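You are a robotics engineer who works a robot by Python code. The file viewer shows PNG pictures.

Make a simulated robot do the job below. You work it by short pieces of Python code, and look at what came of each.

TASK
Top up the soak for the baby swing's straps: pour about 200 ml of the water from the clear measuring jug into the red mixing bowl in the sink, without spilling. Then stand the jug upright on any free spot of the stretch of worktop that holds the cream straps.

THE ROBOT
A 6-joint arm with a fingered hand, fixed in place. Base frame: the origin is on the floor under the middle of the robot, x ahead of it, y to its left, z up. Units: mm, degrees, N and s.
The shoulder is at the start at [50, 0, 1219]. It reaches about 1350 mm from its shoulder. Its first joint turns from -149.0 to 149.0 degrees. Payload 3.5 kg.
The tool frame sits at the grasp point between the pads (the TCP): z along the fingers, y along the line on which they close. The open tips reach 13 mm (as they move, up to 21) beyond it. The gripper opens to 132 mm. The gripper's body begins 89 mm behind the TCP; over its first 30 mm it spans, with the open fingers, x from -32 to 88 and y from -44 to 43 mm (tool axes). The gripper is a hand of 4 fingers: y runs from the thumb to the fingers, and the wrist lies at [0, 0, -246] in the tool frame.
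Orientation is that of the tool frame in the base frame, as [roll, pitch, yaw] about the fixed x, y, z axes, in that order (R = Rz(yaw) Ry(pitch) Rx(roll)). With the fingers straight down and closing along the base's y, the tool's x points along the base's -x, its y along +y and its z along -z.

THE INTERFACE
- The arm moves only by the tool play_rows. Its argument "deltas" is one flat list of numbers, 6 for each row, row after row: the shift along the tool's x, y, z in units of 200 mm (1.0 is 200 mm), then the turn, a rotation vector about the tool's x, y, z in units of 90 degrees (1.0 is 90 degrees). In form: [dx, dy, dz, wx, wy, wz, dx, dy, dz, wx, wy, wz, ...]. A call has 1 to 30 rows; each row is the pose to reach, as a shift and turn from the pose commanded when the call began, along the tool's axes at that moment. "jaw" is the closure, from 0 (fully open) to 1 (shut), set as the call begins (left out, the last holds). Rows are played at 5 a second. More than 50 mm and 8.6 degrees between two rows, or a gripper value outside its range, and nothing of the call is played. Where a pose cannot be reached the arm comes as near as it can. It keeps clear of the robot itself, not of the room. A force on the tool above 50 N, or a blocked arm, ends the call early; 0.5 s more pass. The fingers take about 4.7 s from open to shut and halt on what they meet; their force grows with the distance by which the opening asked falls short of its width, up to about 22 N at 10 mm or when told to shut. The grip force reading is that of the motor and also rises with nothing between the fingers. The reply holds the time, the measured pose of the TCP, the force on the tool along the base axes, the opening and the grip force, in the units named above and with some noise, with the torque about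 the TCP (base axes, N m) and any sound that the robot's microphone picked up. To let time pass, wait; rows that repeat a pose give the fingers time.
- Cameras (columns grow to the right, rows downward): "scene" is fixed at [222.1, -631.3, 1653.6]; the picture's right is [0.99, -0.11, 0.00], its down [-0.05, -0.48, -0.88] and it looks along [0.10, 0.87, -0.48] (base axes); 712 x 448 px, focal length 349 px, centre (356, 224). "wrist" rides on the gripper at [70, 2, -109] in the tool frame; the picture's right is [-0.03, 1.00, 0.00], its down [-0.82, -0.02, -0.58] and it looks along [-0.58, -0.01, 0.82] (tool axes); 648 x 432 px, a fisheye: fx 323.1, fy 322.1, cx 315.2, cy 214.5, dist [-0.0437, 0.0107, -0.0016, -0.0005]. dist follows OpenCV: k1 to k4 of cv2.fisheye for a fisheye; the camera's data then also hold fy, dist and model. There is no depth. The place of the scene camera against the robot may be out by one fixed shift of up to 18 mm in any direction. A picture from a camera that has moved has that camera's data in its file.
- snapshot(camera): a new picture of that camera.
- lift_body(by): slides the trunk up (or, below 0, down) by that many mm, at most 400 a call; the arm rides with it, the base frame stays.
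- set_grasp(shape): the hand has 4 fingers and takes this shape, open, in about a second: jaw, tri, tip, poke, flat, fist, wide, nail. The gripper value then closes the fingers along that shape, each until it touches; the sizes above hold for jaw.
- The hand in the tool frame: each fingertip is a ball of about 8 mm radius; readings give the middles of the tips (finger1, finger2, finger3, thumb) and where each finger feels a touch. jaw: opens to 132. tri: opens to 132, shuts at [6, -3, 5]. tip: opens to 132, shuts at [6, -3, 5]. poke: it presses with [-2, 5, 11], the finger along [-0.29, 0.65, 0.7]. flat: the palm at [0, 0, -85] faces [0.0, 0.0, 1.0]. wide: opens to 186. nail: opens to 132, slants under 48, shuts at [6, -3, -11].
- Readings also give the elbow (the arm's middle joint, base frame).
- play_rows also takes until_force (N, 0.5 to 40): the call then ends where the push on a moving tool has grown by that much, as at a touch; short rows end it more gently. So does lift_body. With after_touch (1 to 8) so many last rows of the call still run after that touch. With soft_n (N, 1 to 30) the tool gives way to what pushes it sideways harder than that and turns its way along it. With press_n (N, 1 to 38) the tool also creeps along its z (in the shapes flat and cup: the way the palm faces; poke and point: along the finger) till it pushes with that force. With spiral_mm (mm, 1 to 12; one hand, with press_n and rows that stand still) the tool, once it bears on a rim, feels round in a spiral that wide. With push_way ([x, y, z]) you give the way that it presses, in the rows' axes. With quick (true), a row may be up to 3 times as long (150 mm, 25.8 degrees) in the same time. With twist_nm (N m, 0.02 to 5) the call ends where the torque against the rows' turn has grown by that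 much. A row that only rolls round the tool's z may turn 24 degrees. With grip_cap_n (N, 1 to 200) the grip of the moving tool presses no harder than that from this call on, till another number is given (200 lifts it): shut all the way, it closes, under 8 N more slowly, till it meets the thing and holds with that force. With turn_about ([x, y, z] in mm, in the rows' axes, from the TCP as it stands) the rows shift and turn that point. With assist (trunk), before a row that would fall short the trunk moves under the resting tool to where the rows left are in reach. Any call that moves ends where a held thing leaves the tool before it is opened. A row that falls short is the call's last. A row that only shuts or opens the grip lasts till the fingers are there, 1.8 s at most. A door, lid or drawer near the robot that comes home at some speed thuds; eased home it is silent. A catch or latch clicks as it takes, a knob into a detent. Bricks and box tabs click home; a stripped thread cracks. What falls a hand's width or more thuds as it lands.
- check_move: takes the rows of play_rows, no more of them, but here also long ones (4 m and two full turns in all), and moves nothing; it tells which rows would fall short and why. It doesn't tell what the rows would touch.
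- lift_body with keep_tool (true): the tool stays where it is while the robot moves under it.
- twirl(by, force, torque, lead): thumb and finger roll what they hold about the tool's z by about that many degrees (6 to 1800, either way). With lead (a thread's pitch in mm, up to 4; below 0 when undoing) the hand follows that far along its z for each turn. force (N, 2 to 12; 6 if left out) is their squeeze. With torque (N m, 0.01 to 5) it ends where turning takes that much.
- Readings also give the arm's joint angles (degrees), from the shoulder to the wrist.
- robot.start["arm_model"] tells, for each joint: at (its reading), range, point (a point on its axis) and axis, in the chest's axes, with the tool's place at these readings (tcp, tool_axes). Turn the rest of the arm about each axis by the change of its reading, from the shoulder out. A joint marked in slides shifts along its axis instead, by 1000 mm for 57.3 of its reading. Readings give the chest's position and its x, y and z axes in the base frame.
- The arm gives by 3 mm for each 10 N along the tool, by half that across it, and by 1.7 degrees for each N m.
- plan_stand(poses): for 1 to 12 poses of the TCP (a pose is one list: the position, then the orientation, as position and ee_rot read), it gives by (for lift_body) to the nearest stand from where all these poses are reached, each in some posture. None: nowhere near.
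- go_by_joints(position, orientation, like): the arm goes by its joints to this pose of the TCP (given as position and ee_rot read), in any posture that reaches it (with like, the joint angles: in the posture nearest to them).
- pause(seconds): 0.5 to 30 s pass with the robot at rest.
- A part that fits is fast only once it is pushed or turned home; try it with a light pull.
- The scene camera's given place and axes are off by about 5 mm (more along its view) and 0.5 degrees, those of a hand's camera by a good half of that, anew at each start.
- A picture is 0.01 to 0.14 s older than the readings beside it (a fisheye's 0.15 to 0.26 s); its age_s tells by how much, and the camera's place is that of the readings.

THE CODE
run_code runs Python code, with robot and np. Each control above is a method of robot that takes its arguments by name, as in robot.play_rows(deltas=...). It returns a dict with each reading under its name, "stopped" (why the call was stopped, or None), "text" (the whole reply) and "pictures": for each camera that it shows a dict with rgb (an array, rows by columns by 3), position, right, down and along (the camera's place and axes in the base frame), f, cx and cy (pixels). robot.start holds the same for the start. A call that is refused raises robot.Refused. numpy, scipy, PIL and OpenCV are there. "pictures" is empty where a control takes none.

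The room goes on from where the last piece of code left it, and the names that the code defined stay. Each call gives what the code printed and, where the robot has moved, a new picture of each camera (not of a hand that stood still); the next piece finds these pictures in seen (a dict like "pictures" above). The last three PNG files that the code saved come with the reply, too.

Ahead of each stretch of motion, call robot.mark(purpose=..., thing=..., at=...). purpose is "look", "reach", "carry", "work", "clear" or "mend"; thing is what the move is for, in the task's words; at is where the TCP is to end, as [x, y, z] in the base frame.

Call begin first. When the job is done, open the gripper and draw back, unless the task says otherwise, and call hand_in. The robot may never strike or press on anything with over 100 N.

Request:
begin()

```text
The code runs in /workdir/runs/start0.
time: 0.0
position: [944.4, -194.0, 973.2]
ee_rot: [180.0, 0.0, 179.9]
force: [-0.4, -0.6, 0.2]
ft_torque: [0.01, 0.0, -0.03]
width: 132.1
grasp_force: 0.0
shape: jaw
fingertips: [[18.0, 74.2, 4.8], [-18.2, 73.7, 5.2], [-17.7, -74.8, 5.6], [17.4, -74.4, 4.9]]
joint angles: [12.2, 0.0, 10.9, 14.1, 0.0, -90.0, -102.2]
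elbow: [847.3, -172.5, 1221.8]
trunk travel left (down, up): [-884.0, 86.0]
chest position: [0.1, -0.1, 1218.7]
chest axes: [[1.0, 0.0, 0.0], [0.0, 1.0, 0.0], [0.0, 0.0, 1.0]]
at 0 s; pictures: scene, wrist
```

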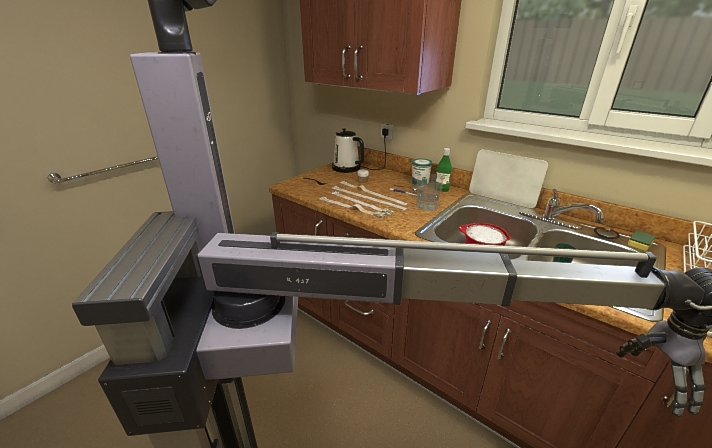

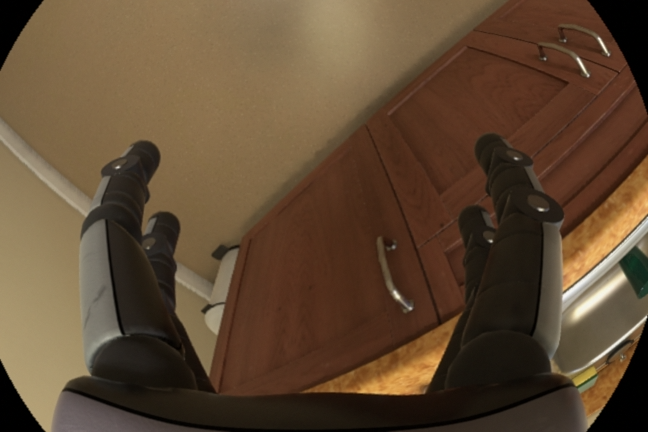

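```python
import json
from PIL import Image
s=robot.start
for k,v in s.items():
    if k!='pictures': print(k, v)
for c,p in s['pictures'].items():
    print(c,{k:v for k,v in p.items() if k!='rgb'})
im=Image.fromarray(s['pictures']['scene']['rgb'])
im.crop((260,110,620,290)).resize((1440,720),Image.LANCZOS).save('a.png')
im.crop((390,140,530,260)).resize((1260,1080),Image.BICUBIC).save('b.png')
```

```text
stopped None
text time: 0.0
position: [944.4, -194.0, 973.2]
ee_rot: [180.0, 0.0, 179.9]
force: [-0.4, -0.6, 0.2]
ft_torque: [0.01, 0.0, -0.03]
width: 132.1
grasp_force: 0.0
shape: jaw
fingertips: [[18.0, 74.2, 4.8], [-18.2, 73.7, 5.2], [-17.7, -74.8, 5.6], [17.4, -74.4, 4.9]]
joint angles: [12.2, 0.0, 10.9, 14.1, 0.0, -90.0, -102.2]
elbow: [847.3, -172.5, 1221.8]
trunk travel left (down, up): [-884.0, 86.0]
chest position: [0.1, -0.1, 1218.7]
chest axes: [[1.0, 0.0, 0.0], [0.0, 1.0, 0.0], [0.0, 0.0, 1.0]]
time 0.0
position [944.4, -194.0, 973.2]
ee_rot [180.0, 0.0, 179.9]
force [-0.4, -0.6, 0.2]
ft_torque [0.01, 0.0, -0.03]
width 132.1
grasp_force 0.0
shape jaw
fingertips [[18.0, 74.2, 4.8], [-18.2, 73.7, 5.2], [-17.7, -74.8, 5.6], [17.4, -74.4, 4.9]]
joint angles [12.2, 0.0, 10.9, 14.1, 0.0, -90.0, -102.2]
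elbow [847.3, -172.5, 1221.8]
trunk travel left (down, up) [-884.0, 86.0]
chest position [0.1, -0.1, 1218.7]
chest axes [[1.0, 0.0, 0.0], [0.0, 1.0, 0.0], [0.0, 0.0, 1.0]]
arm_model {'at': [12.22, 0.0, 10.85, 14.09, -0.01, -90.0, -102.21], 'range': [[-147.0, 147.0], [0.0, 0.0], [0.0, 18.0], [0.0, 18.0], [-164.0, 164.0], [-115.0, 115.0], [-172.0, 172.0]], 'point': [[50.0, 0.0, -110.0], [50.0, 0.0, 0.0], [587.0, -116.3, 0.0], [846.8, -172.5, 0.0], [846.8, -172.5, 0.0], [944.6, -193.7, 0.0], [944.6, -193.7, -65.0]], 'axis': [[0.0, 0.0, -1.0], [0.0, 0.0, 0.0], [0.9774, -0.2116, 0.0], [0.9774, -0.2116, 0.0], [0.9774, -0.2116, 0.0], [-0.2116, -0.9774, 0.0001], [-0.0001, -0.0001, -1.0]], 'slides': [False, False, True, True, False, False, False], 'tcp': [944.6, -193.7, -246.4], 'tool_axes': [[-1.0, 0.0001, 0.0001], [0.0, 1.0, -0.0001], [-0.0001, -0.0001, -1.0]]}
scene {'position': array([ 222.1, -631.3, 1653.6]), 'right': array([ 0.994 , -0.1089,  0.    ]), 'down': array([-0.0525, -0.4788, -0.8764]), 'along': array([ 0.0955,  0.8712, -0.4816]), 'f': 349.1, 'cx': 356.0, 'cy': 224.0, 'age_s': 0.108}
wrist {'position': array([ 874.7, -191.7, 1080. ]), 'right': array([ 0.0258,  0.9997, -0.0015]), 'down': array([ 0.8164, -0.0202,  0.5772]), 'along': array([ 0.5769, -0.016 , -0.8167]), 'f': 323.1, 'cx': 315.2, 'cy': 214.5, 'fy': 322.1, 'dist': array([-0.0437,  0.0107, -0.0016, -0.0005]), 'model': 'fisheye', 'age_s': 0.222}
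at 0 s; pictures: a.png, b.png
```

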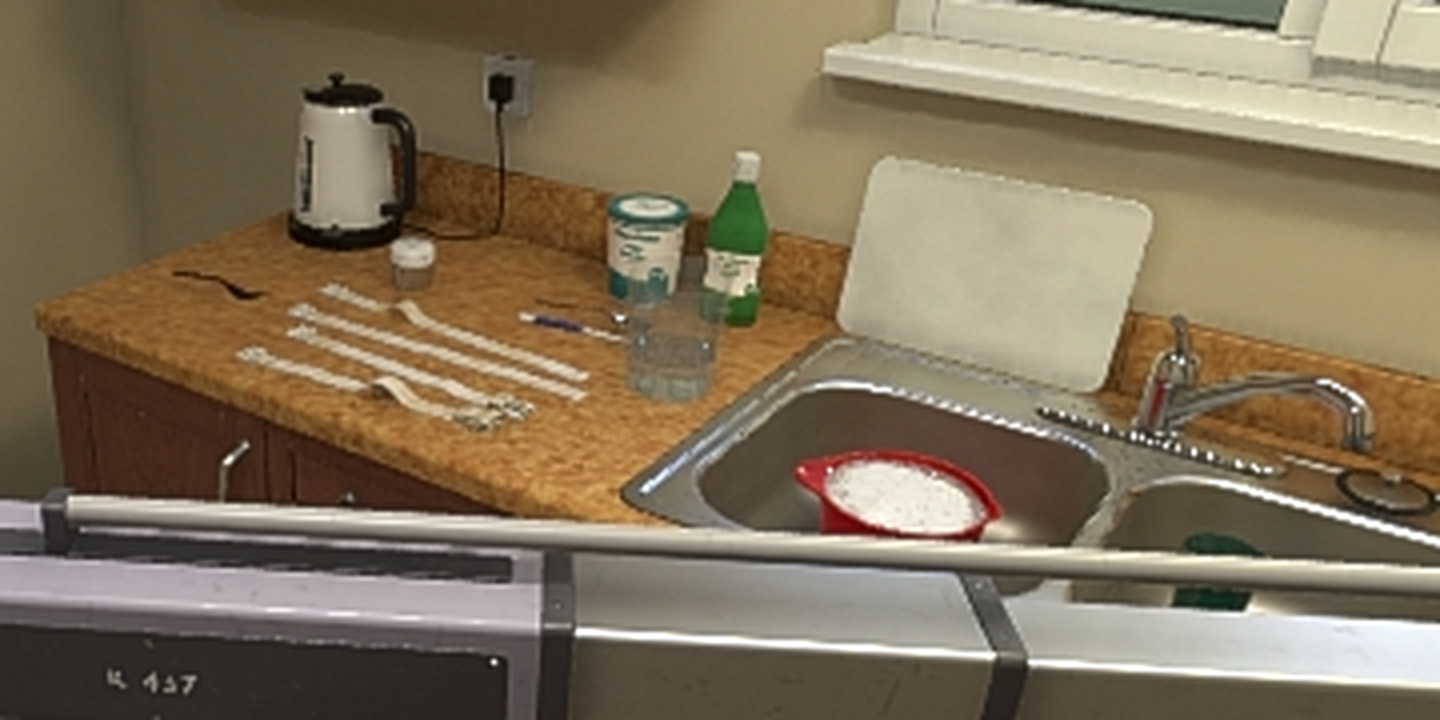

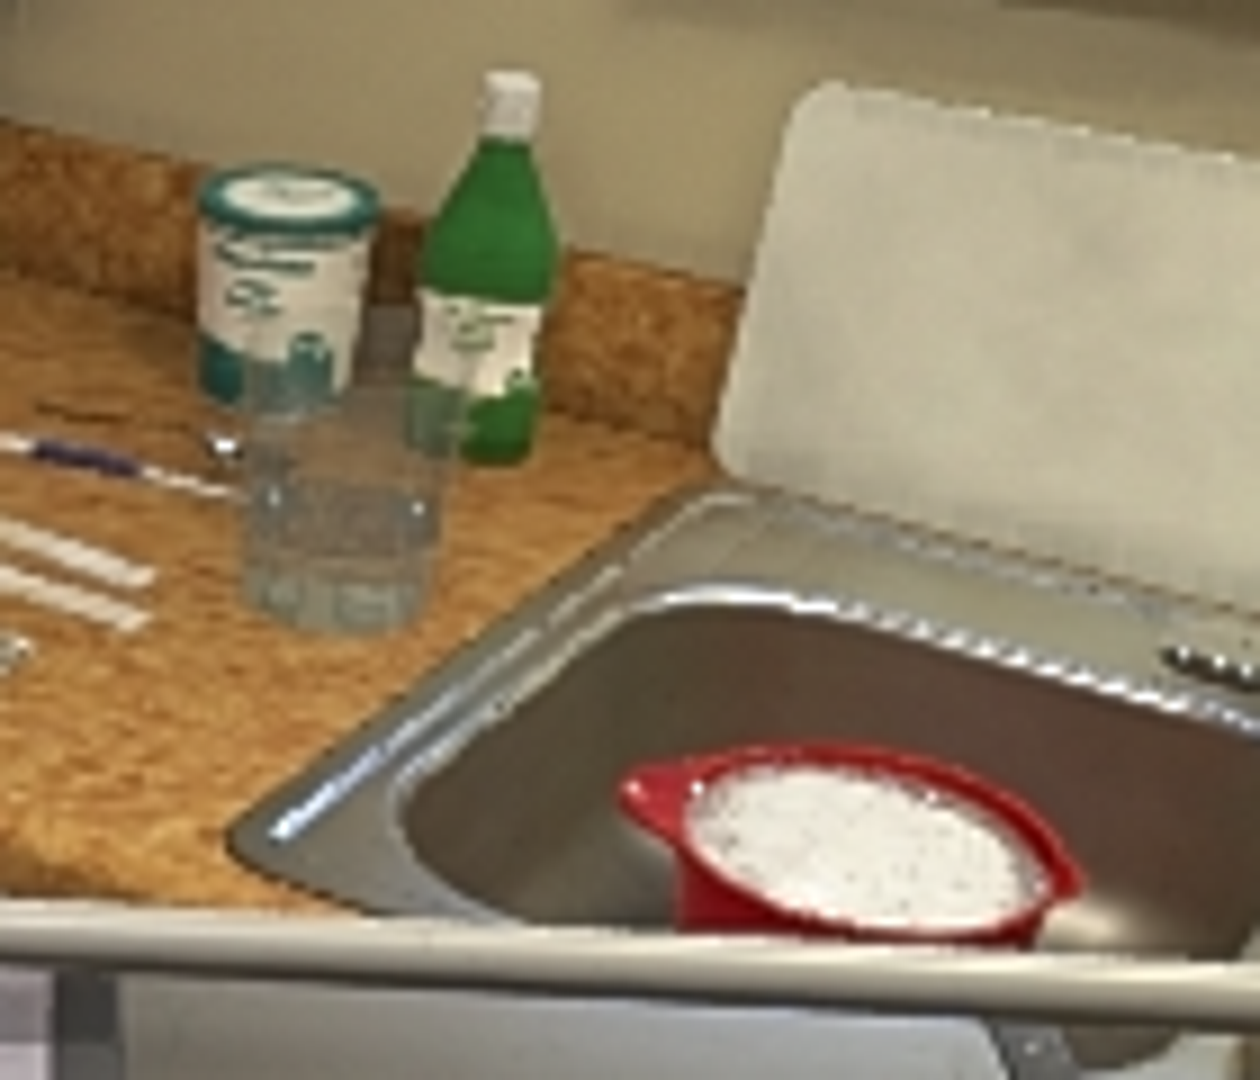

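```python
import cv2
from scipy.spatial.transform import Rotation as Rot
def snap(c,n=1):
    ps=[robot.snapshot(camera=c)['pictures'][c] for _ in range(n)]
    p=dict(ps[-1]); p['avg']=np.mean([q['rgb'].astype(float) for q in ps],0)
    return p
def ray(p,u,v):
    if p.get('model')=='fisheye':
        K=np.array([[p['f'],0,p['cx']],[0,p['fy'],p['cy']],[0,0,1]])
        xd=(u-p['cx'])/p['f']; yd=(v-p['cy'])/p['fy']; rd=np.hypot(xd,yd); th=rd;k=p['dist']
        for _ in range(20):
            th=rd/(1+k[0]*th**2+k[1]*th**4+k[2]*th**6+k[3]*th**8)
        d=np.array([np.sin(th)*xd/max(rd,1e-9),np.sin(th)*yd/max(rd,1e-9),np.cos(th)])
    else:
        d=np.array([(u-p['cx'])/p['f'],(v-p['cy'])/p['f'],1])
    d=d[0]*np.array(p['right'])+d[1]*np.array(p['down'])+d[2]*np.array(p['along'])
    return d/np.linalg.norm(d)
def proj(p,X):
    X=np.atleast_2d(X).astype(float)-p['position']
    x=X@p['right'];y=X@p['down'];z=X@p['along']
    if p.get('model')=='fisheye':
        r=np.hypot(x,y);th=np.arctan2(r,z);k=p['dist']
        td=th*(1+k[0]*th**2+k[1]*th**4+k[2]*th**6+k[3]*th**8)
        return np.c_[p['cx']+p['f']*td*x/r,p['cy']+p['fy']*td*y/r]
    return np.c_[p['cx']+p['f']*x/z,p['cy']+p['f']*y/z]
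def onz(p,u,v,z):
    d=ray(p,u,v);return p['position']+d*(z-p['position'][2])/d[2]
def tri(obs):
    A=np.zeros((3,3));b=np.zeros(3)
    for p,u,v in obs:
        d=ray(p,u,v);M=np.eye(3)-np.outer(d,d);A+=M;b+=M@p['position']
    X=np.linalg.solve(A,b)
    return X,[float(np.linalg.norm(np.cross(X-p['position'],ray(p,u,v)))) for p,u,v in obs]
def zoom(p,box,sc,name,pts=None,grid=10,gain=1):
    a=p['avg'] if 'avg' in p else p['rgb'].astype(float)
    x0,y0,x1,y1=box
    z=cv2.resize(a[y0:y1,x0:x1].astype(np.float32),None,fx=sc,fy=sc,interpolation=cv2.INTER_CUBIC)
    z=np.ascontiguousarray(np.clip(z*gain,0,255).astype(np.uint8))
    if grid:
        for x in range(-(-x0//grid)*grid,x1,grid):
            X=int((x-x0+.5)*sc);cv2.line(z,(X,0),(X,8),(255,255,0),1);cv2.putText(z,str(x),(X-12,20),0,.4,(255,255,0),1)
        for y in range(-(-y0//grid)*grid,y1,grid):
            Y=int((y-y0+.5)*sc);cv2.line(z,(0,Y),(8,Y),(255,255,0),1);cv2.putText(z,str(y),(10,Y+4),0,.4,(255,255,0),1)
    if pts is not None:
        for u,v in pts:
            if np.isfinite(u) and np.isfinite(v): cv2.circle(z,(int((u-x0+.5)*sc),int((v-y0+.5)*sc)),1,(255,0,255),-1)
    Image.fromarray(z).save(name)
S0=snap('scene',12);W0=snap('wrist',4)
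zoom(S0,(400,160,460,220),18,'a.png')
zoom(S0,(450,190,712,448),4,'b.png',grid=20)
zoom(W0,(330,0,648,432),3,'c.png',grid=20)
print(robot.snapshot(camera='scene')['text'])
```

```text
taken
at 0 s; pictures: a.png, b.png, c.png
```

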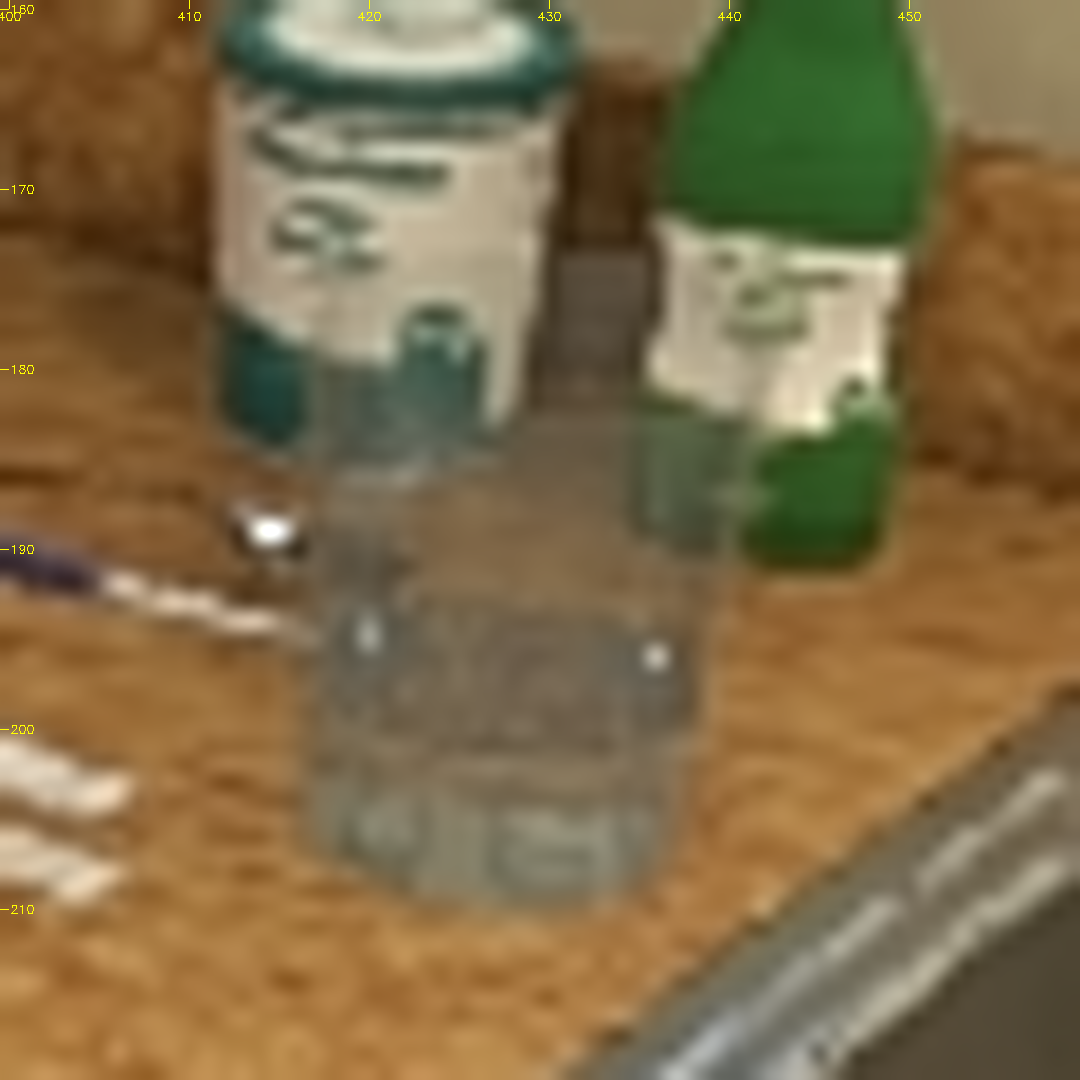

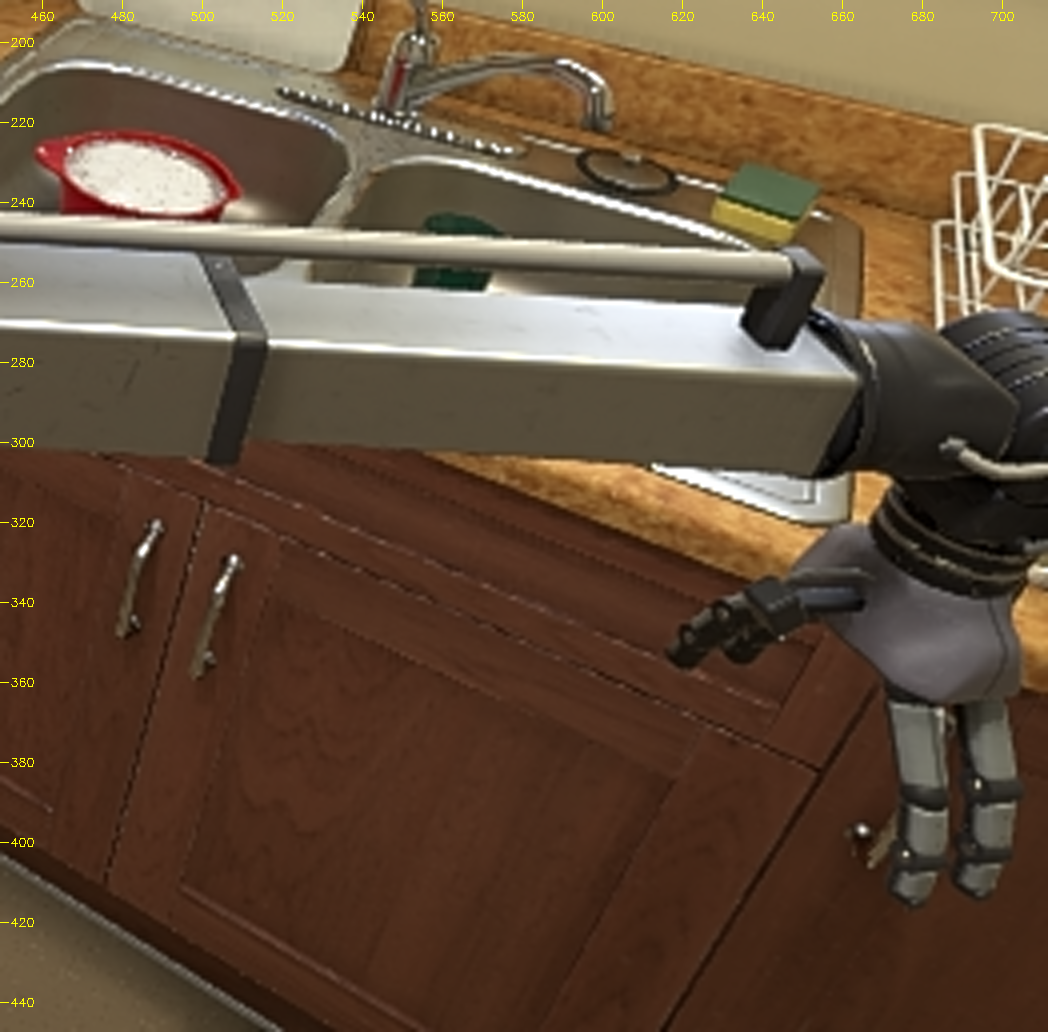

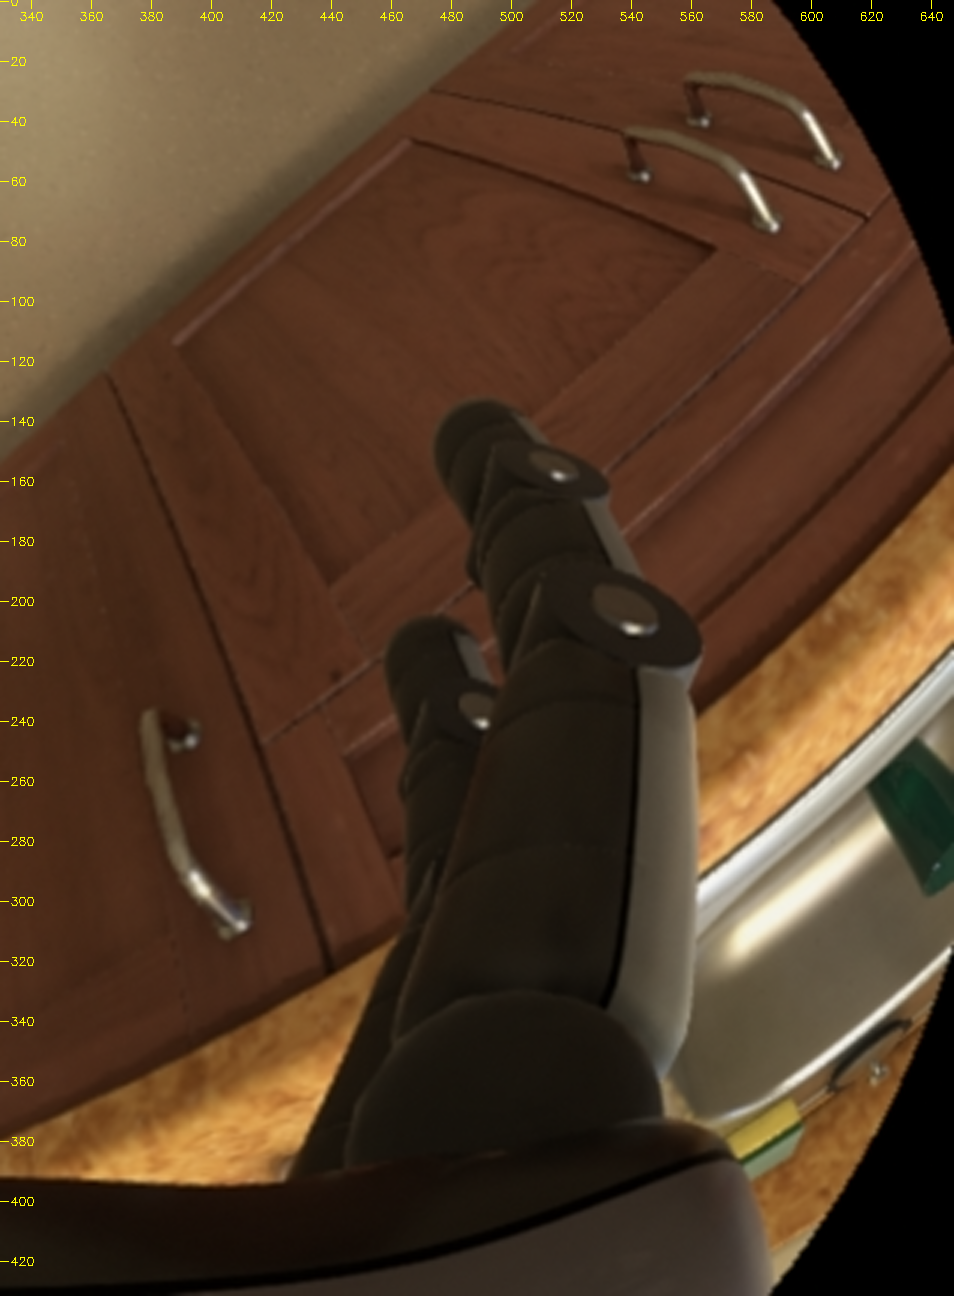

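```python
for n,a,b in [('door corner',(500.5,315),(618.5,71.5)),('door corner2',(654,382.5),(417.5,247.5)),('handle base',(664.5,397.5),(393,246)),('handle b2',(502,354),(544,58)),('plug',(607.5,229),(622,357)),('panel',(494.5,411.5),(466.5,46))]:
    print(n,tri([(S0,*a),(W0,*b)]))
for z in (850,880,900,920):
    print(z)
    for n,a in [('jug',(426.5,205)),('bowl',(486,233)),('sinkFL',(415.3,234)),('sinkFR',(657,320)),('sinkBL',(468,193)),('sinkBR',(664,243)),('ctr corner',(269,187)),('bottle',(442,189)),('tub',(420,183))]:
        print('  ',n,onz(S0,*a,z).round())
    print('  w sink edge',onz(W0,563,290,z).round(),onz(W0,646,214,z).round())
    print('  s sink edge',onz(S0,612,306,z).round(),onz(S0,650,320,z).round())
```

```text
door corner (array([865.62369491, 283.17161947, 724.29665764]), [2.536517121197234, 2.5365171211971664])
door corner2 (array([1168.24605199,  -55.0490807 ,  749.78413301]), [0.4564292686818453, 0.4564292686816467])
handle base (array([1194.93014394,  -80.85814317,  713.33065298]), [0.8897504921554237, 0.8897504921554785])
handle b2 (array([892.03246273, 248.6622088 , 550.67111495]), [2.9146842130757324, 2.914684213075928])
plug (array([1400.23719069,  509.54198003,  936.43728245]), [0.8737644097428073, 0.8737644097425815])
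panel (array([919.57399021, 229.21938095, 214.9531475 ]), [1.6268379318963366, 1.6268379318962247])
850
   jug [776. 990. 850.]
   bowl [962. 673. 850.]
   sinkFL [639. 699. 850.]
   sinkFR [1265.   87.  850.]
   sinkBL [1056. 1118.  850.]
   sinkBR [1694.  506.  850.]
   ctr corner [ -81. 1331.  850.]
   bottle [ 928. 1190.  850.]
   tub [ 825. 1294.  850.]
  w sink edge [1186.  173.  850.] [1049.  310.  850.]
  s sink edge [1171.  162.  850.] [1243.   89.  850.]
880
   jug [755. 929. 880.]
   bowl [934. 624. 880.]
   sinkFL [623. 650. 880.]
   sinkFR [1226.   60.  880.]
   sinkBL [1025. 1052.  880.]
   sinkBR [1639.  463.  880.]
   ctr corner [ -70. 1258.  880.]
   bottle [ 901. 1122.  880.]
   tub [ 802. 1223.  880.]
  w sink edge [1145.  125.  880.] [1026.  245.  880.]
  s sink edge [1136.  133.  880.] [1205.   62.  880.]
900
   jug [742. 889. 900.]
   bowl [916. 592. 900.]
   sinkFL [613. 616. 900.]
   sinkFR [1200.   42.  900.]
   sinkBL [1004. 1009.  900.]
   sinkBR [1603.  435.  900.]
   ctr corner [ -62. 1209.  900.]
   bottle [ 884. 1077.  900.]
   tub [ 787. 1175.  900.]
  w sink edge [1118.   93.  900.] [1011.  201.  900.]
  s sink edge [1112.  113.  900.] [1180.   44.  900.]
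920
   jug [728. 849. 920.]
   bowl [898. 559. 920.]
   sinkFL [603. 583. 920.]
   sinkFR [1174.   24.  920.]
   sinkBL [983. 965. 920.]
   sinkBR [1566.  407.  920.]
   ctr corner [ -55. 1160.  920.]
   bottle [ 866. 1031.  920.]
   tub [ 772. 1127.  920.]
  w sink edge [1091.   62.  920.] [996. 157. 920.]
  s sink edge [1089.   93.  920.] [1154.   26.  920.]
at 0 s; pictures: none, as the robot has not moved
```

```python
S0=snap('scene',30)
a=S0['avg'][160:222,398:460]
sat=(a[...,2]+1)/(a[...,0]+1)
z=cv2.resize(sat.astype(np.float32),None,fx=14,fy=14,interpolation=cv2.INTER_CUBIC)
Image.fromarray(np.clip((z-.2)/.8*255,0,255).astype(np.uint8)).save('a.png')
zoom(S0,(390,150,470,225),9,'b.png',gain=1.4)
def Rof(r): return Rot.from_euler('xyz',r['ee_rot'],degrees=True).as_matrix()
def Rtool(az,pitch,roll=0):
    a,p=np.radians([az,pitch])
    z=np.array([np.cos(a)*np.cos(p),np.sin(a)*np.cos(p),-np.sin(p)])
    x=np.array([np.cos(a)*np.sin(p),np.sin(a)*np.sin(p),np.cos(p)])
    return np.c_[x,np.cross(z,x),z]@Rot.from_euler('z',roll,degrees=True).as_matrix()
def eul(R): return Rot.from_matrix(R).as_euler('xyz',degrees=True)
AM=robot.start['arm_model']
def fk(q,h):
    p=np.array(AM['tcp']);R=np.array(AM['tool_axes']).T
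    for i in range(6,-1,-1):
        d=q[i]-AM['at'][i];ax=np.array(AM['axis'][i]);pt=np.array(AM['point'][i])
        if not ax.any(): continue
        if AM['slides'][i]: p=p+ax*d/57.3*1000
        else:
            M=Rot.from_rotvec(ax*np.radians(d)).as_matrix();p=pt+M@(p-pt);R=M@R
    return p+[0,0,h],R
def ik(p,R):
    w=np.array(p)-246.4*R[:,2]; az=np.arctan2(w[1],w[0]-50); r=np.hypot(w[1],w[0]-50)
    M=Rot.from_euler('z',-az).as_matrix()@R; z=M[:,2]
    j5=-np.degrees(np.arccos(z[0])); j4=np.degrees(np.arctan2(z[1],-z[2]))
    s=(r-480.1)*57.3/1000/2
    q=np.array([-np.degrees(az),0,s,s,j4,j5,0]); _,R0=fk(q,w[2])
    q[6]=np.degrees(Rot.from_matrix(R0.T@R).as_rotvec()[2])
    return q,w[2]
def rows(p0,R0,poses):
    out=[]
    for p,R in poses:
        out+=list(R0.T@(np.array(p)-p0)/200)+list(Rot.from_matrix(R0.T@R).as_rotvec()/(np.pi/2))
    return [float(x) for x in out]
np.set_printoptions(suppress=True,precision=2,linewidth=150)
P=np.array(robot.start['position']);R=Rof(robot.start)
print(ik(P,R))
P1=np.array([50+950*np.cos(np.radians(53)),950*np.sin(np.radians(53)),1030]);R1=Rtool(53,15)
print(P1,ik(P1,R1))
print(robot.check_move(deltas=[0,0,.5,0,0,0,0,0,-.3,0,0,0])['text'])
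print(robot.plan_stand(poses=[list(P1)+list(eul(R1))])['text'])
```

```text
(array([  12.24,    0.  ,   12.47,   12.47,    0.  ,  -90.  , -102.13]), np.float64(1219.6000000000001))
[ 621.72  758.7  1030.  ] (array([-53.  ,   0.  ,   6.64,   6.64,  -0.  , -15.  ,  90.  ]), np.float64(1093.773012713261))
would fall short: row 1, 2 (row 1: the arm can't take that pose from this posture; short by 100.0 mm and 0.0 degrees; no clear posture reaches the last pose from here; with assist the robot looks for a place from which the rows are in reach)
fingertips at the last pose, as now bent (base frame): [[927.0, -120.0, 1028.0], [963.0, -120.0, 1028.0], [963.0, -268.0, 1028.0], [927.0, -268.0, 1028.0]]
by: None
at 0 s; pictures: scene, wrist, a.png, b.png
```

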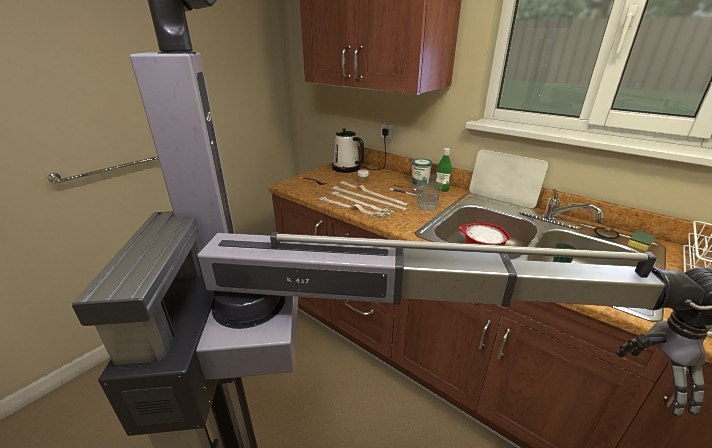

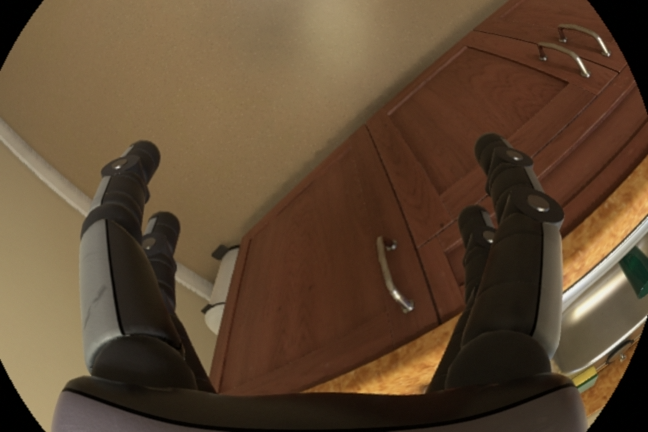

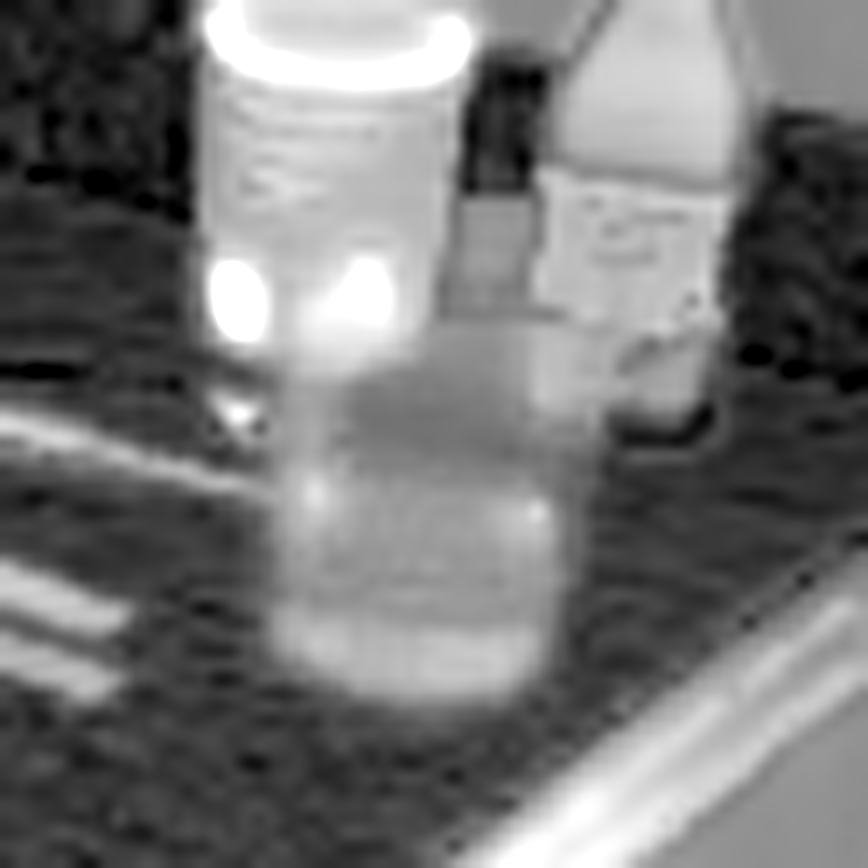

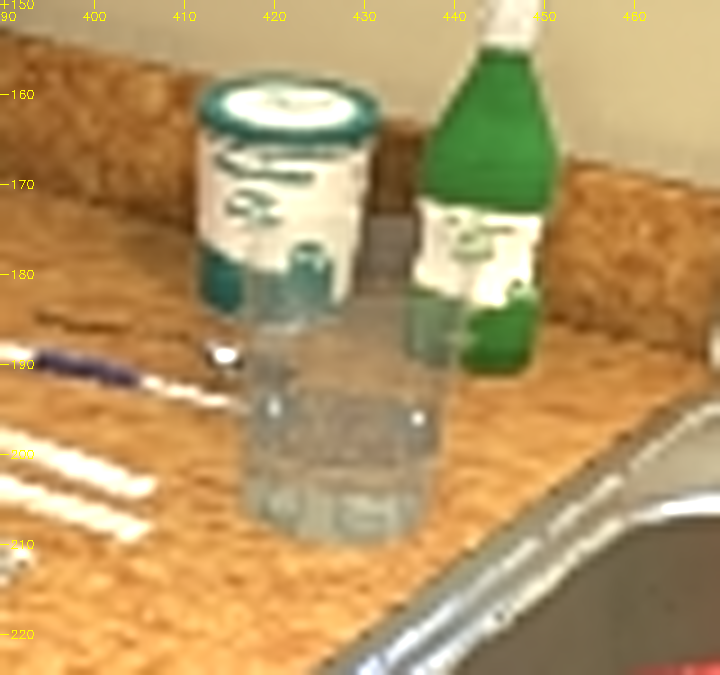

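```python
for dz in (2,5,10,20,40,-5,-20,-40):
    print(dz,robot.check_move(deltas=[0,0,dz/200,0,0,0])['text'].split('\n')[0])
print(robot.check_move(deltas=sum([[0,0,k*10/200,0,0,0] for k in range(1,16)],[]))['text'])
q0,h0=ik(P,R);q1,h1=ik(P1,R1)
poses=[fk(q0+(q1-q0)*t,h0) for t in np.linspace(0,1,29)[1:]]
print(robot.check_move(deltas=rows(P,R,poses))['text'])
for dz in (0,-10,-25,-50,-100,-125,-150,-200):
    p,RR=poses[-1]
    print(dz,robot.plan_stand(poses=[[float(x) for x in list(p+[0,0,dz])+list(eul(RR))]])['text'])
```

```text
2 every row is in reach
5 would fall short: row 1 (row 1: the arm can't take that pose from this posture; short by 5.0 mm and 0.0 degrees; no clear posture reaches the last pose from here; with assist the robot looks for a place from which the rows are in reach)
10 would fall short: row 1 (row 1: the arm can't take that pose from this posture; short by 10.0 mm and 0.0 degrees; no clear posture reaches the last pose from here; with assist the robot looks for a place from which the rows are in reach)
20 would fall short: row 1 (row 1: the arm can't take that pose from this posture; short by 20.0 mm and 0.0 degrees; no clear posture reaches the last pose from here; with assist the robot looks for a place from which the rows are in reach)
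40 would fall short: row 1 (row 1: the arm can't take that pose from this posture; short by 40.0 mm and 0.0 degrees; no clear posture reaches the last pose from here; with assist the robot looks for a place from which the rows are in reach)
-5 would fall short: row 1 (row 1: the arm can't take that pose from this posture; short by 5.0 mm and 0.0 degrees; no clear posture reaches the last pose from here; with assist the robot looks for a place from which the rows are in reach)
-20 would fall short: row 1 (row 1: the arm can't take that pose from this posture; short by 20.0 mm and 0.0 degrees; no clear posture reaches the last pose from here; with assist the robot looks for a place from which the rows are in reach)
-40 would fall short: row 1 (row 1: the arm can't take that pose from this posture; short by 40.0 mm and 0.0 degrees; no clear posture reaches the last pose from here; with assist the robot looks for a place from which the rows are in reach)
would fall short: row 1, 2, 3, 4, 5, 6, 7, 8, 9, 10, 11, 12, 13, 14, 15 (row 1: the arm can't take that pose from this posture; short by 10.0 mm and 0.0 degrees; the last pose is in reach with the trunk moved by -150.0 mm; with assist the robot looks for a place from which the rows are in reach)
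fingertips at the last pose, as now bent (base frame): [[927.0, -120.0, 818.0], [963.0, -120.0, 818.0], [963.0, -268.0, 818.0], [927.0, -268.0, 818.0]]
every row is in reach
fingertips at the last pose, as now bent (base frame): [[685.0, 722.0, 1171.0], [679.0, 714.0, 1137.0], [561.0, 803.0, 1137.0], [567.0, 810.0, 1171.0]]
0 by: 0.0
-10 by: None
-25 by: None
-50 by: None
-100 by: -100.0
-125 by: None
-150 by: None
-200 by: -200.0
at 0 s; pictures: scene, wrist
```

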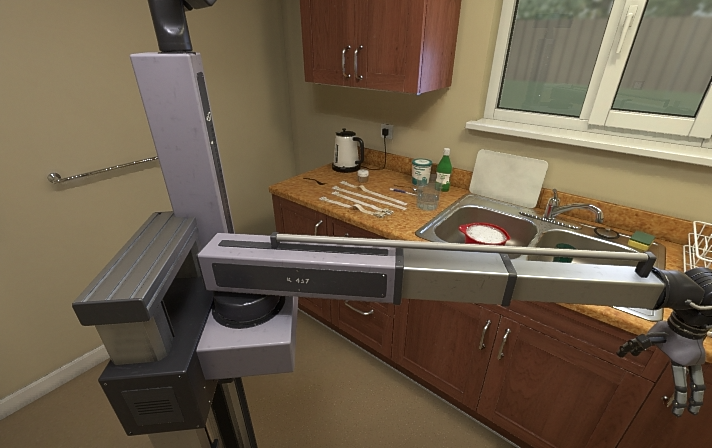

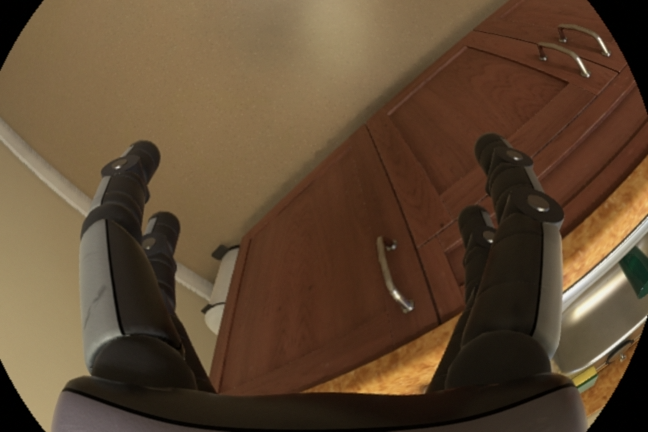

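```python
def ease(n,a=.2):
    t=np.linspace(0,1,2001);v=np.minimum(1,np.minimum(t,1-t)/a);s=np.cumsum(v);s=(s-s[0])/(s[-1]-s[0])
    return np.interp(np.linspace(0,1,n+1)[1:],t,s)
def steps(p0,R0,poses):
    L=[(p0,R0)]+poses
    return max(np.linalg.norm(a[0]-b[0]) for a,b in zip(L,L[1:])),max(np.degrees(Rot.from_matrix(a[1].T@b[1]).magnitude()) for a,b in zip(L,L[1:]))
poses=[fk(q0+(q1-q0)*t,h0) for t in ease(30,.15)]
print(steps(P,R,poses))
robot.mark(purpose='reach',thing='clear measuring jug',at=[float(x) for x in poses[-1][0]])
r=robot.play_rows(deltas=rows(P,R,poses),jaw=0)
P,R=poses[-1];print(P,eul(R));print(r['text'])
```

```text
(np.float64(44.542695179014835), np.float64(7.4787180637564035))
[ 621.67  758.7  1155.81] [-180.  -75.   53.]
time: 6.4
position: [620.0, 759.5, 1155.7]
ee_rot: [180.0, -75.2, 53.0]
force: [0.3, 0.0, -0.5]
ft_torque: [0.0, 0.04, -0.02]
width: 132.1
grasp_force: 0.1
shape: jaw
fingertips: [[18.0, 74.2, 4.8], [-18.2, 73.7, 5.2], [-17.7, -74.8, 5.6], [17.4, -74.4, 4.9]]
joint angles: [-53.1, 0.0, 5.4, 7.8, -0.6, -14.8, 90.6]
elbow: [414.7, 489.3, 1218.0]
joints allow a turn about the tool's z of: [80.0, -260.0]
trunk travel left (down, up): [-884.0, 86.0]
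chest position: [1.4, -0.1, 1219.5]
chest axes: [[1.0, 0.0, -0.0001], [0.0, 1.0, 0.0], [0.0001, 0.0, 1.0]]
at 6 s; pictures: scene, wrist
```

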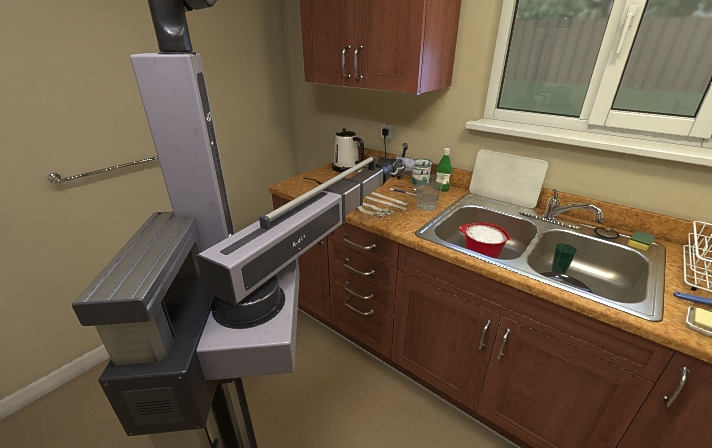

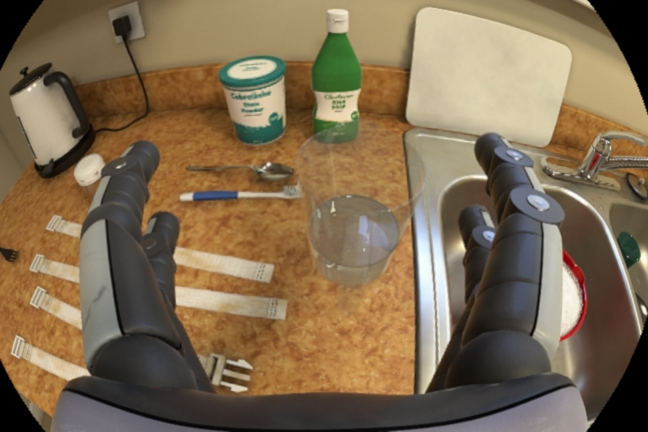

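```python
W1=snap('wrist',16);S1=snap('scene',12)
zoom(W1,(260,100,460,310),5,'a.png',grid=20,gain=1.3)
def satimg(p,box,sc,name,lo=.15,hi=.9):
    a=p['avg'];s=np.clip(((a[...,2]+1)/(a[...,0]+1)-lo)/(hi-lo),0,1)*255
    zoom({'avg':np.dstack([s]*3)},box,sc,name,grid=20)
satimg(W1,(260,100,460,310),5,'b.png')
zoom(S1,(400,160,560,280),7,'c.png')
print({k:v for k,v in W1.items() if k not in('rgb','avg')})
```

```text
{'position': array([ 569.8,  689. , 1249. ]), 'right': array([ 0.79, -0.61, -0.02]), 'down': array([-0.48, -0.6 , -0.64]), 'along': array([ 0.38,  0.52, -0.77]), 'f': 323.1, 'cx': 315.2, 'cy': 214.5, 'fy': 322.1, 'dist': array([-0.04,  0.01, -0.  , -0.  ]), 'model': 'fisheye', 'age_s': 0.205}
at 6 s; pictures: a.png, b.png, c.png
```

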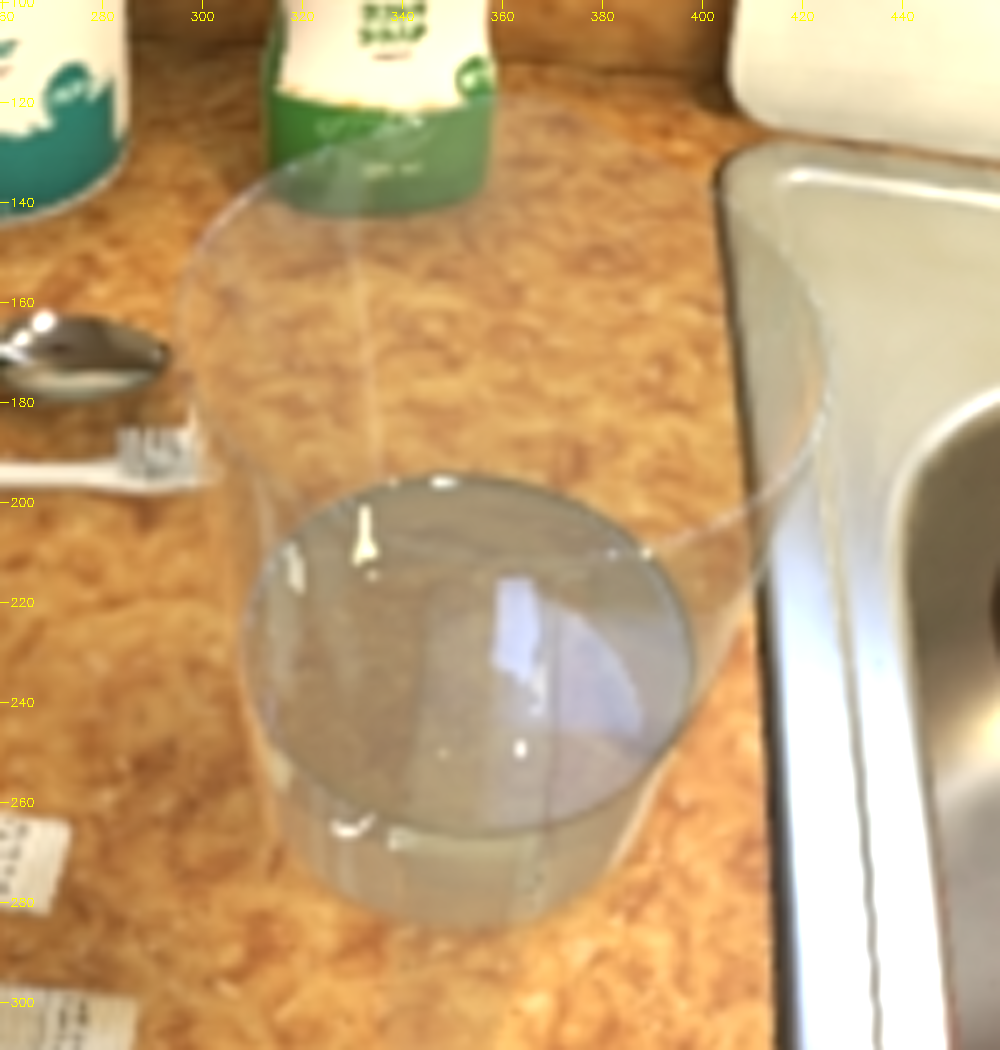

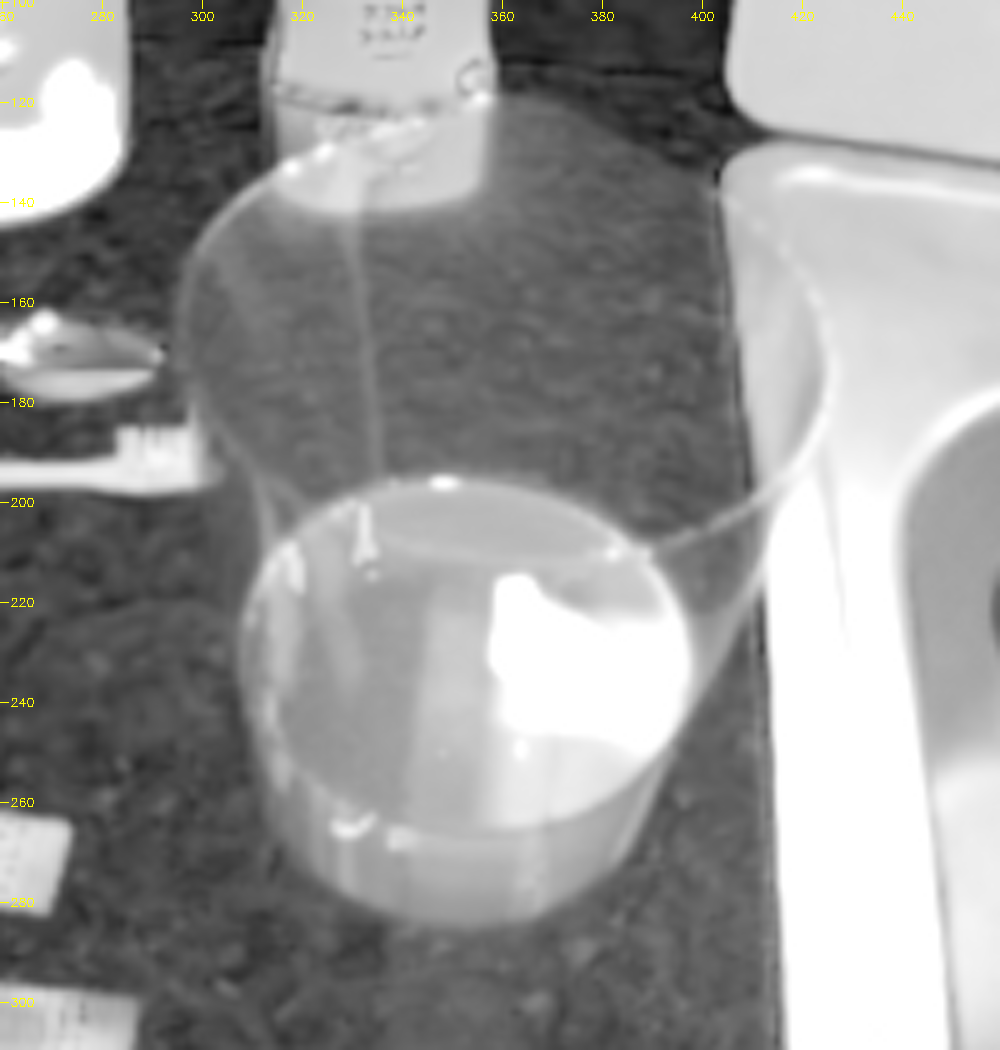

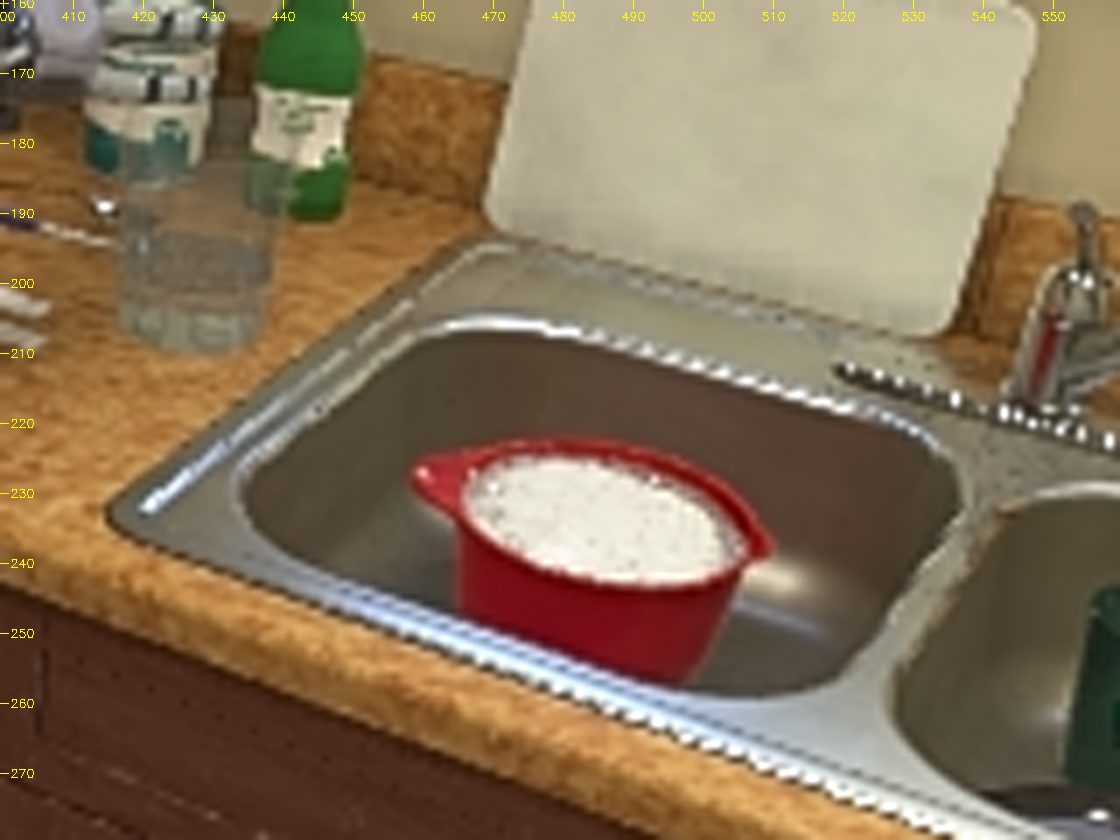

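```python
from scipy.optimize import least_squares
zoom(W1,(290,185,410,305),9,'a.png',grid=10,gain=1.4)
zoom(W1,(400,110,648,432),3,'b.png',grid=20,gain=1.2)
zoom(S0,(320,170,480,240),8,'c.png')
for n,a,b in [('spoon',(414.2,188.3),(272,169)),('cap',(446.7,148.6),(338,11.5)),('strap1',(406.3,203.2),(273,264)),('strap2',(405.8,207.8),(287,300)),('sinkBL',(468.5,193),(406,131))]:
    print(n,tri([(S0,*a),(W1,*b)]))
def zp(box,sc,pts): return [(box[0]+x/sc-.5,box[1]+y/sc-.5) for x,y in pts]
def circ(p,pts,z):
    X=np.array([onz(p,u,v,z)[:2] for u,v in pts])
    f=least_squares(lambda c:np.linalg.norm(X-c[:2],axis=1)-c[2],[*X.mean(0),50]);return f.x,np.std(f.fun)
B=(260,100)
rim1=zp(B,5,[(177,320),(195,255),(240,197),(290,168),(190,405),(250,470),(300,505),(400,545),(500,562),(600,556),(700,532),(770,495),(815,440),(829,370),(815,295),(760,220),(700,180)])
wat1=zp(B,5,[(240,640),(262,570),(330,505),(440,474),(540,486),(620,525),(680,600),(695,660),(675,735),(620,790),(540,828),(460,835),(380,820),(300,775),(255,715)])
bot1=zp(B,5,[(290,860),(330,895),(390,920),(470,930),(540,915),(590,888),(625,850)])
for z in (1000,1010,1020,1030,1040): print('rim',z,circ(W1,rim1,z))
for z in (900,910,920,930,940): print('wat',z,circ(W1,wat1,z))
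for z in (860,870,880): print('bot',z,circ(W1,bot1,z))
```

```text
spoon (array([710.54, 994.14, 949.53]), [8.277477822727894, 8.277477822728166])
cap (array([ 860.14, 1022.63, 1143.23]), [0.4933711617292393, 0.493371161728912])
strap1 (array([640.89, 884.23, 917.42]), [4.051141878663759, 4.0511418786638815])
strap2 (array([626.83, 834.66, 917.17]), [4.271102549784932, 4.271102549785115])
sinkBL (array([988.6 , 972.67, 914.75]), [2.0572389430065074, 2.057238943006616])
rim 1000 (array([784.17, 889.16,  79.02]), np.float64(0.7211138828119387))
rim 1010 (array([775.56, 881.12,  75.85]), np.float64(0.6921534859118599))
rim 1020 (array([766.95, 873.09,  72.67]), np.float64(0.6631930890117838))
rim 1030 (array([758.34, 865.05,  69.5 ]), np.float64(0.6342326921117046))
rim 1040 (array([749.73, 857.01,  66.33]), np.float64(0.6052722952116237))
wat 900 (array([767.46, 875.14,  62.66]), np.float64(0.4235437846498154))
wat 910 (array([761.8 , 869.81,  60.87]), np.float64(0.4114078595882421))
wat 920 (array([756.14, 864.48,  59.07]), np.float64(0.399271934526621))
wat 930 (array([750.47, 859.14,  57.28]), np.float64(0.3871360094650525))
wat 940 (array([744.81, 853.81,  55.48]), np.float64(0.37500008440342536))
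bot 860 (array([759.32, 869.2 ,  59.12]), np.float64(0.17460911184146277))
bot 870 (array([754.45, 864.57,  57.6 ]), np.float64(0.17012044572729532))
bot 880 (array([749.57, 859.93,  56.08]), np.float64(0.16563177961312725))
at 6 s; pictures: a.png, b.png, c.png
```

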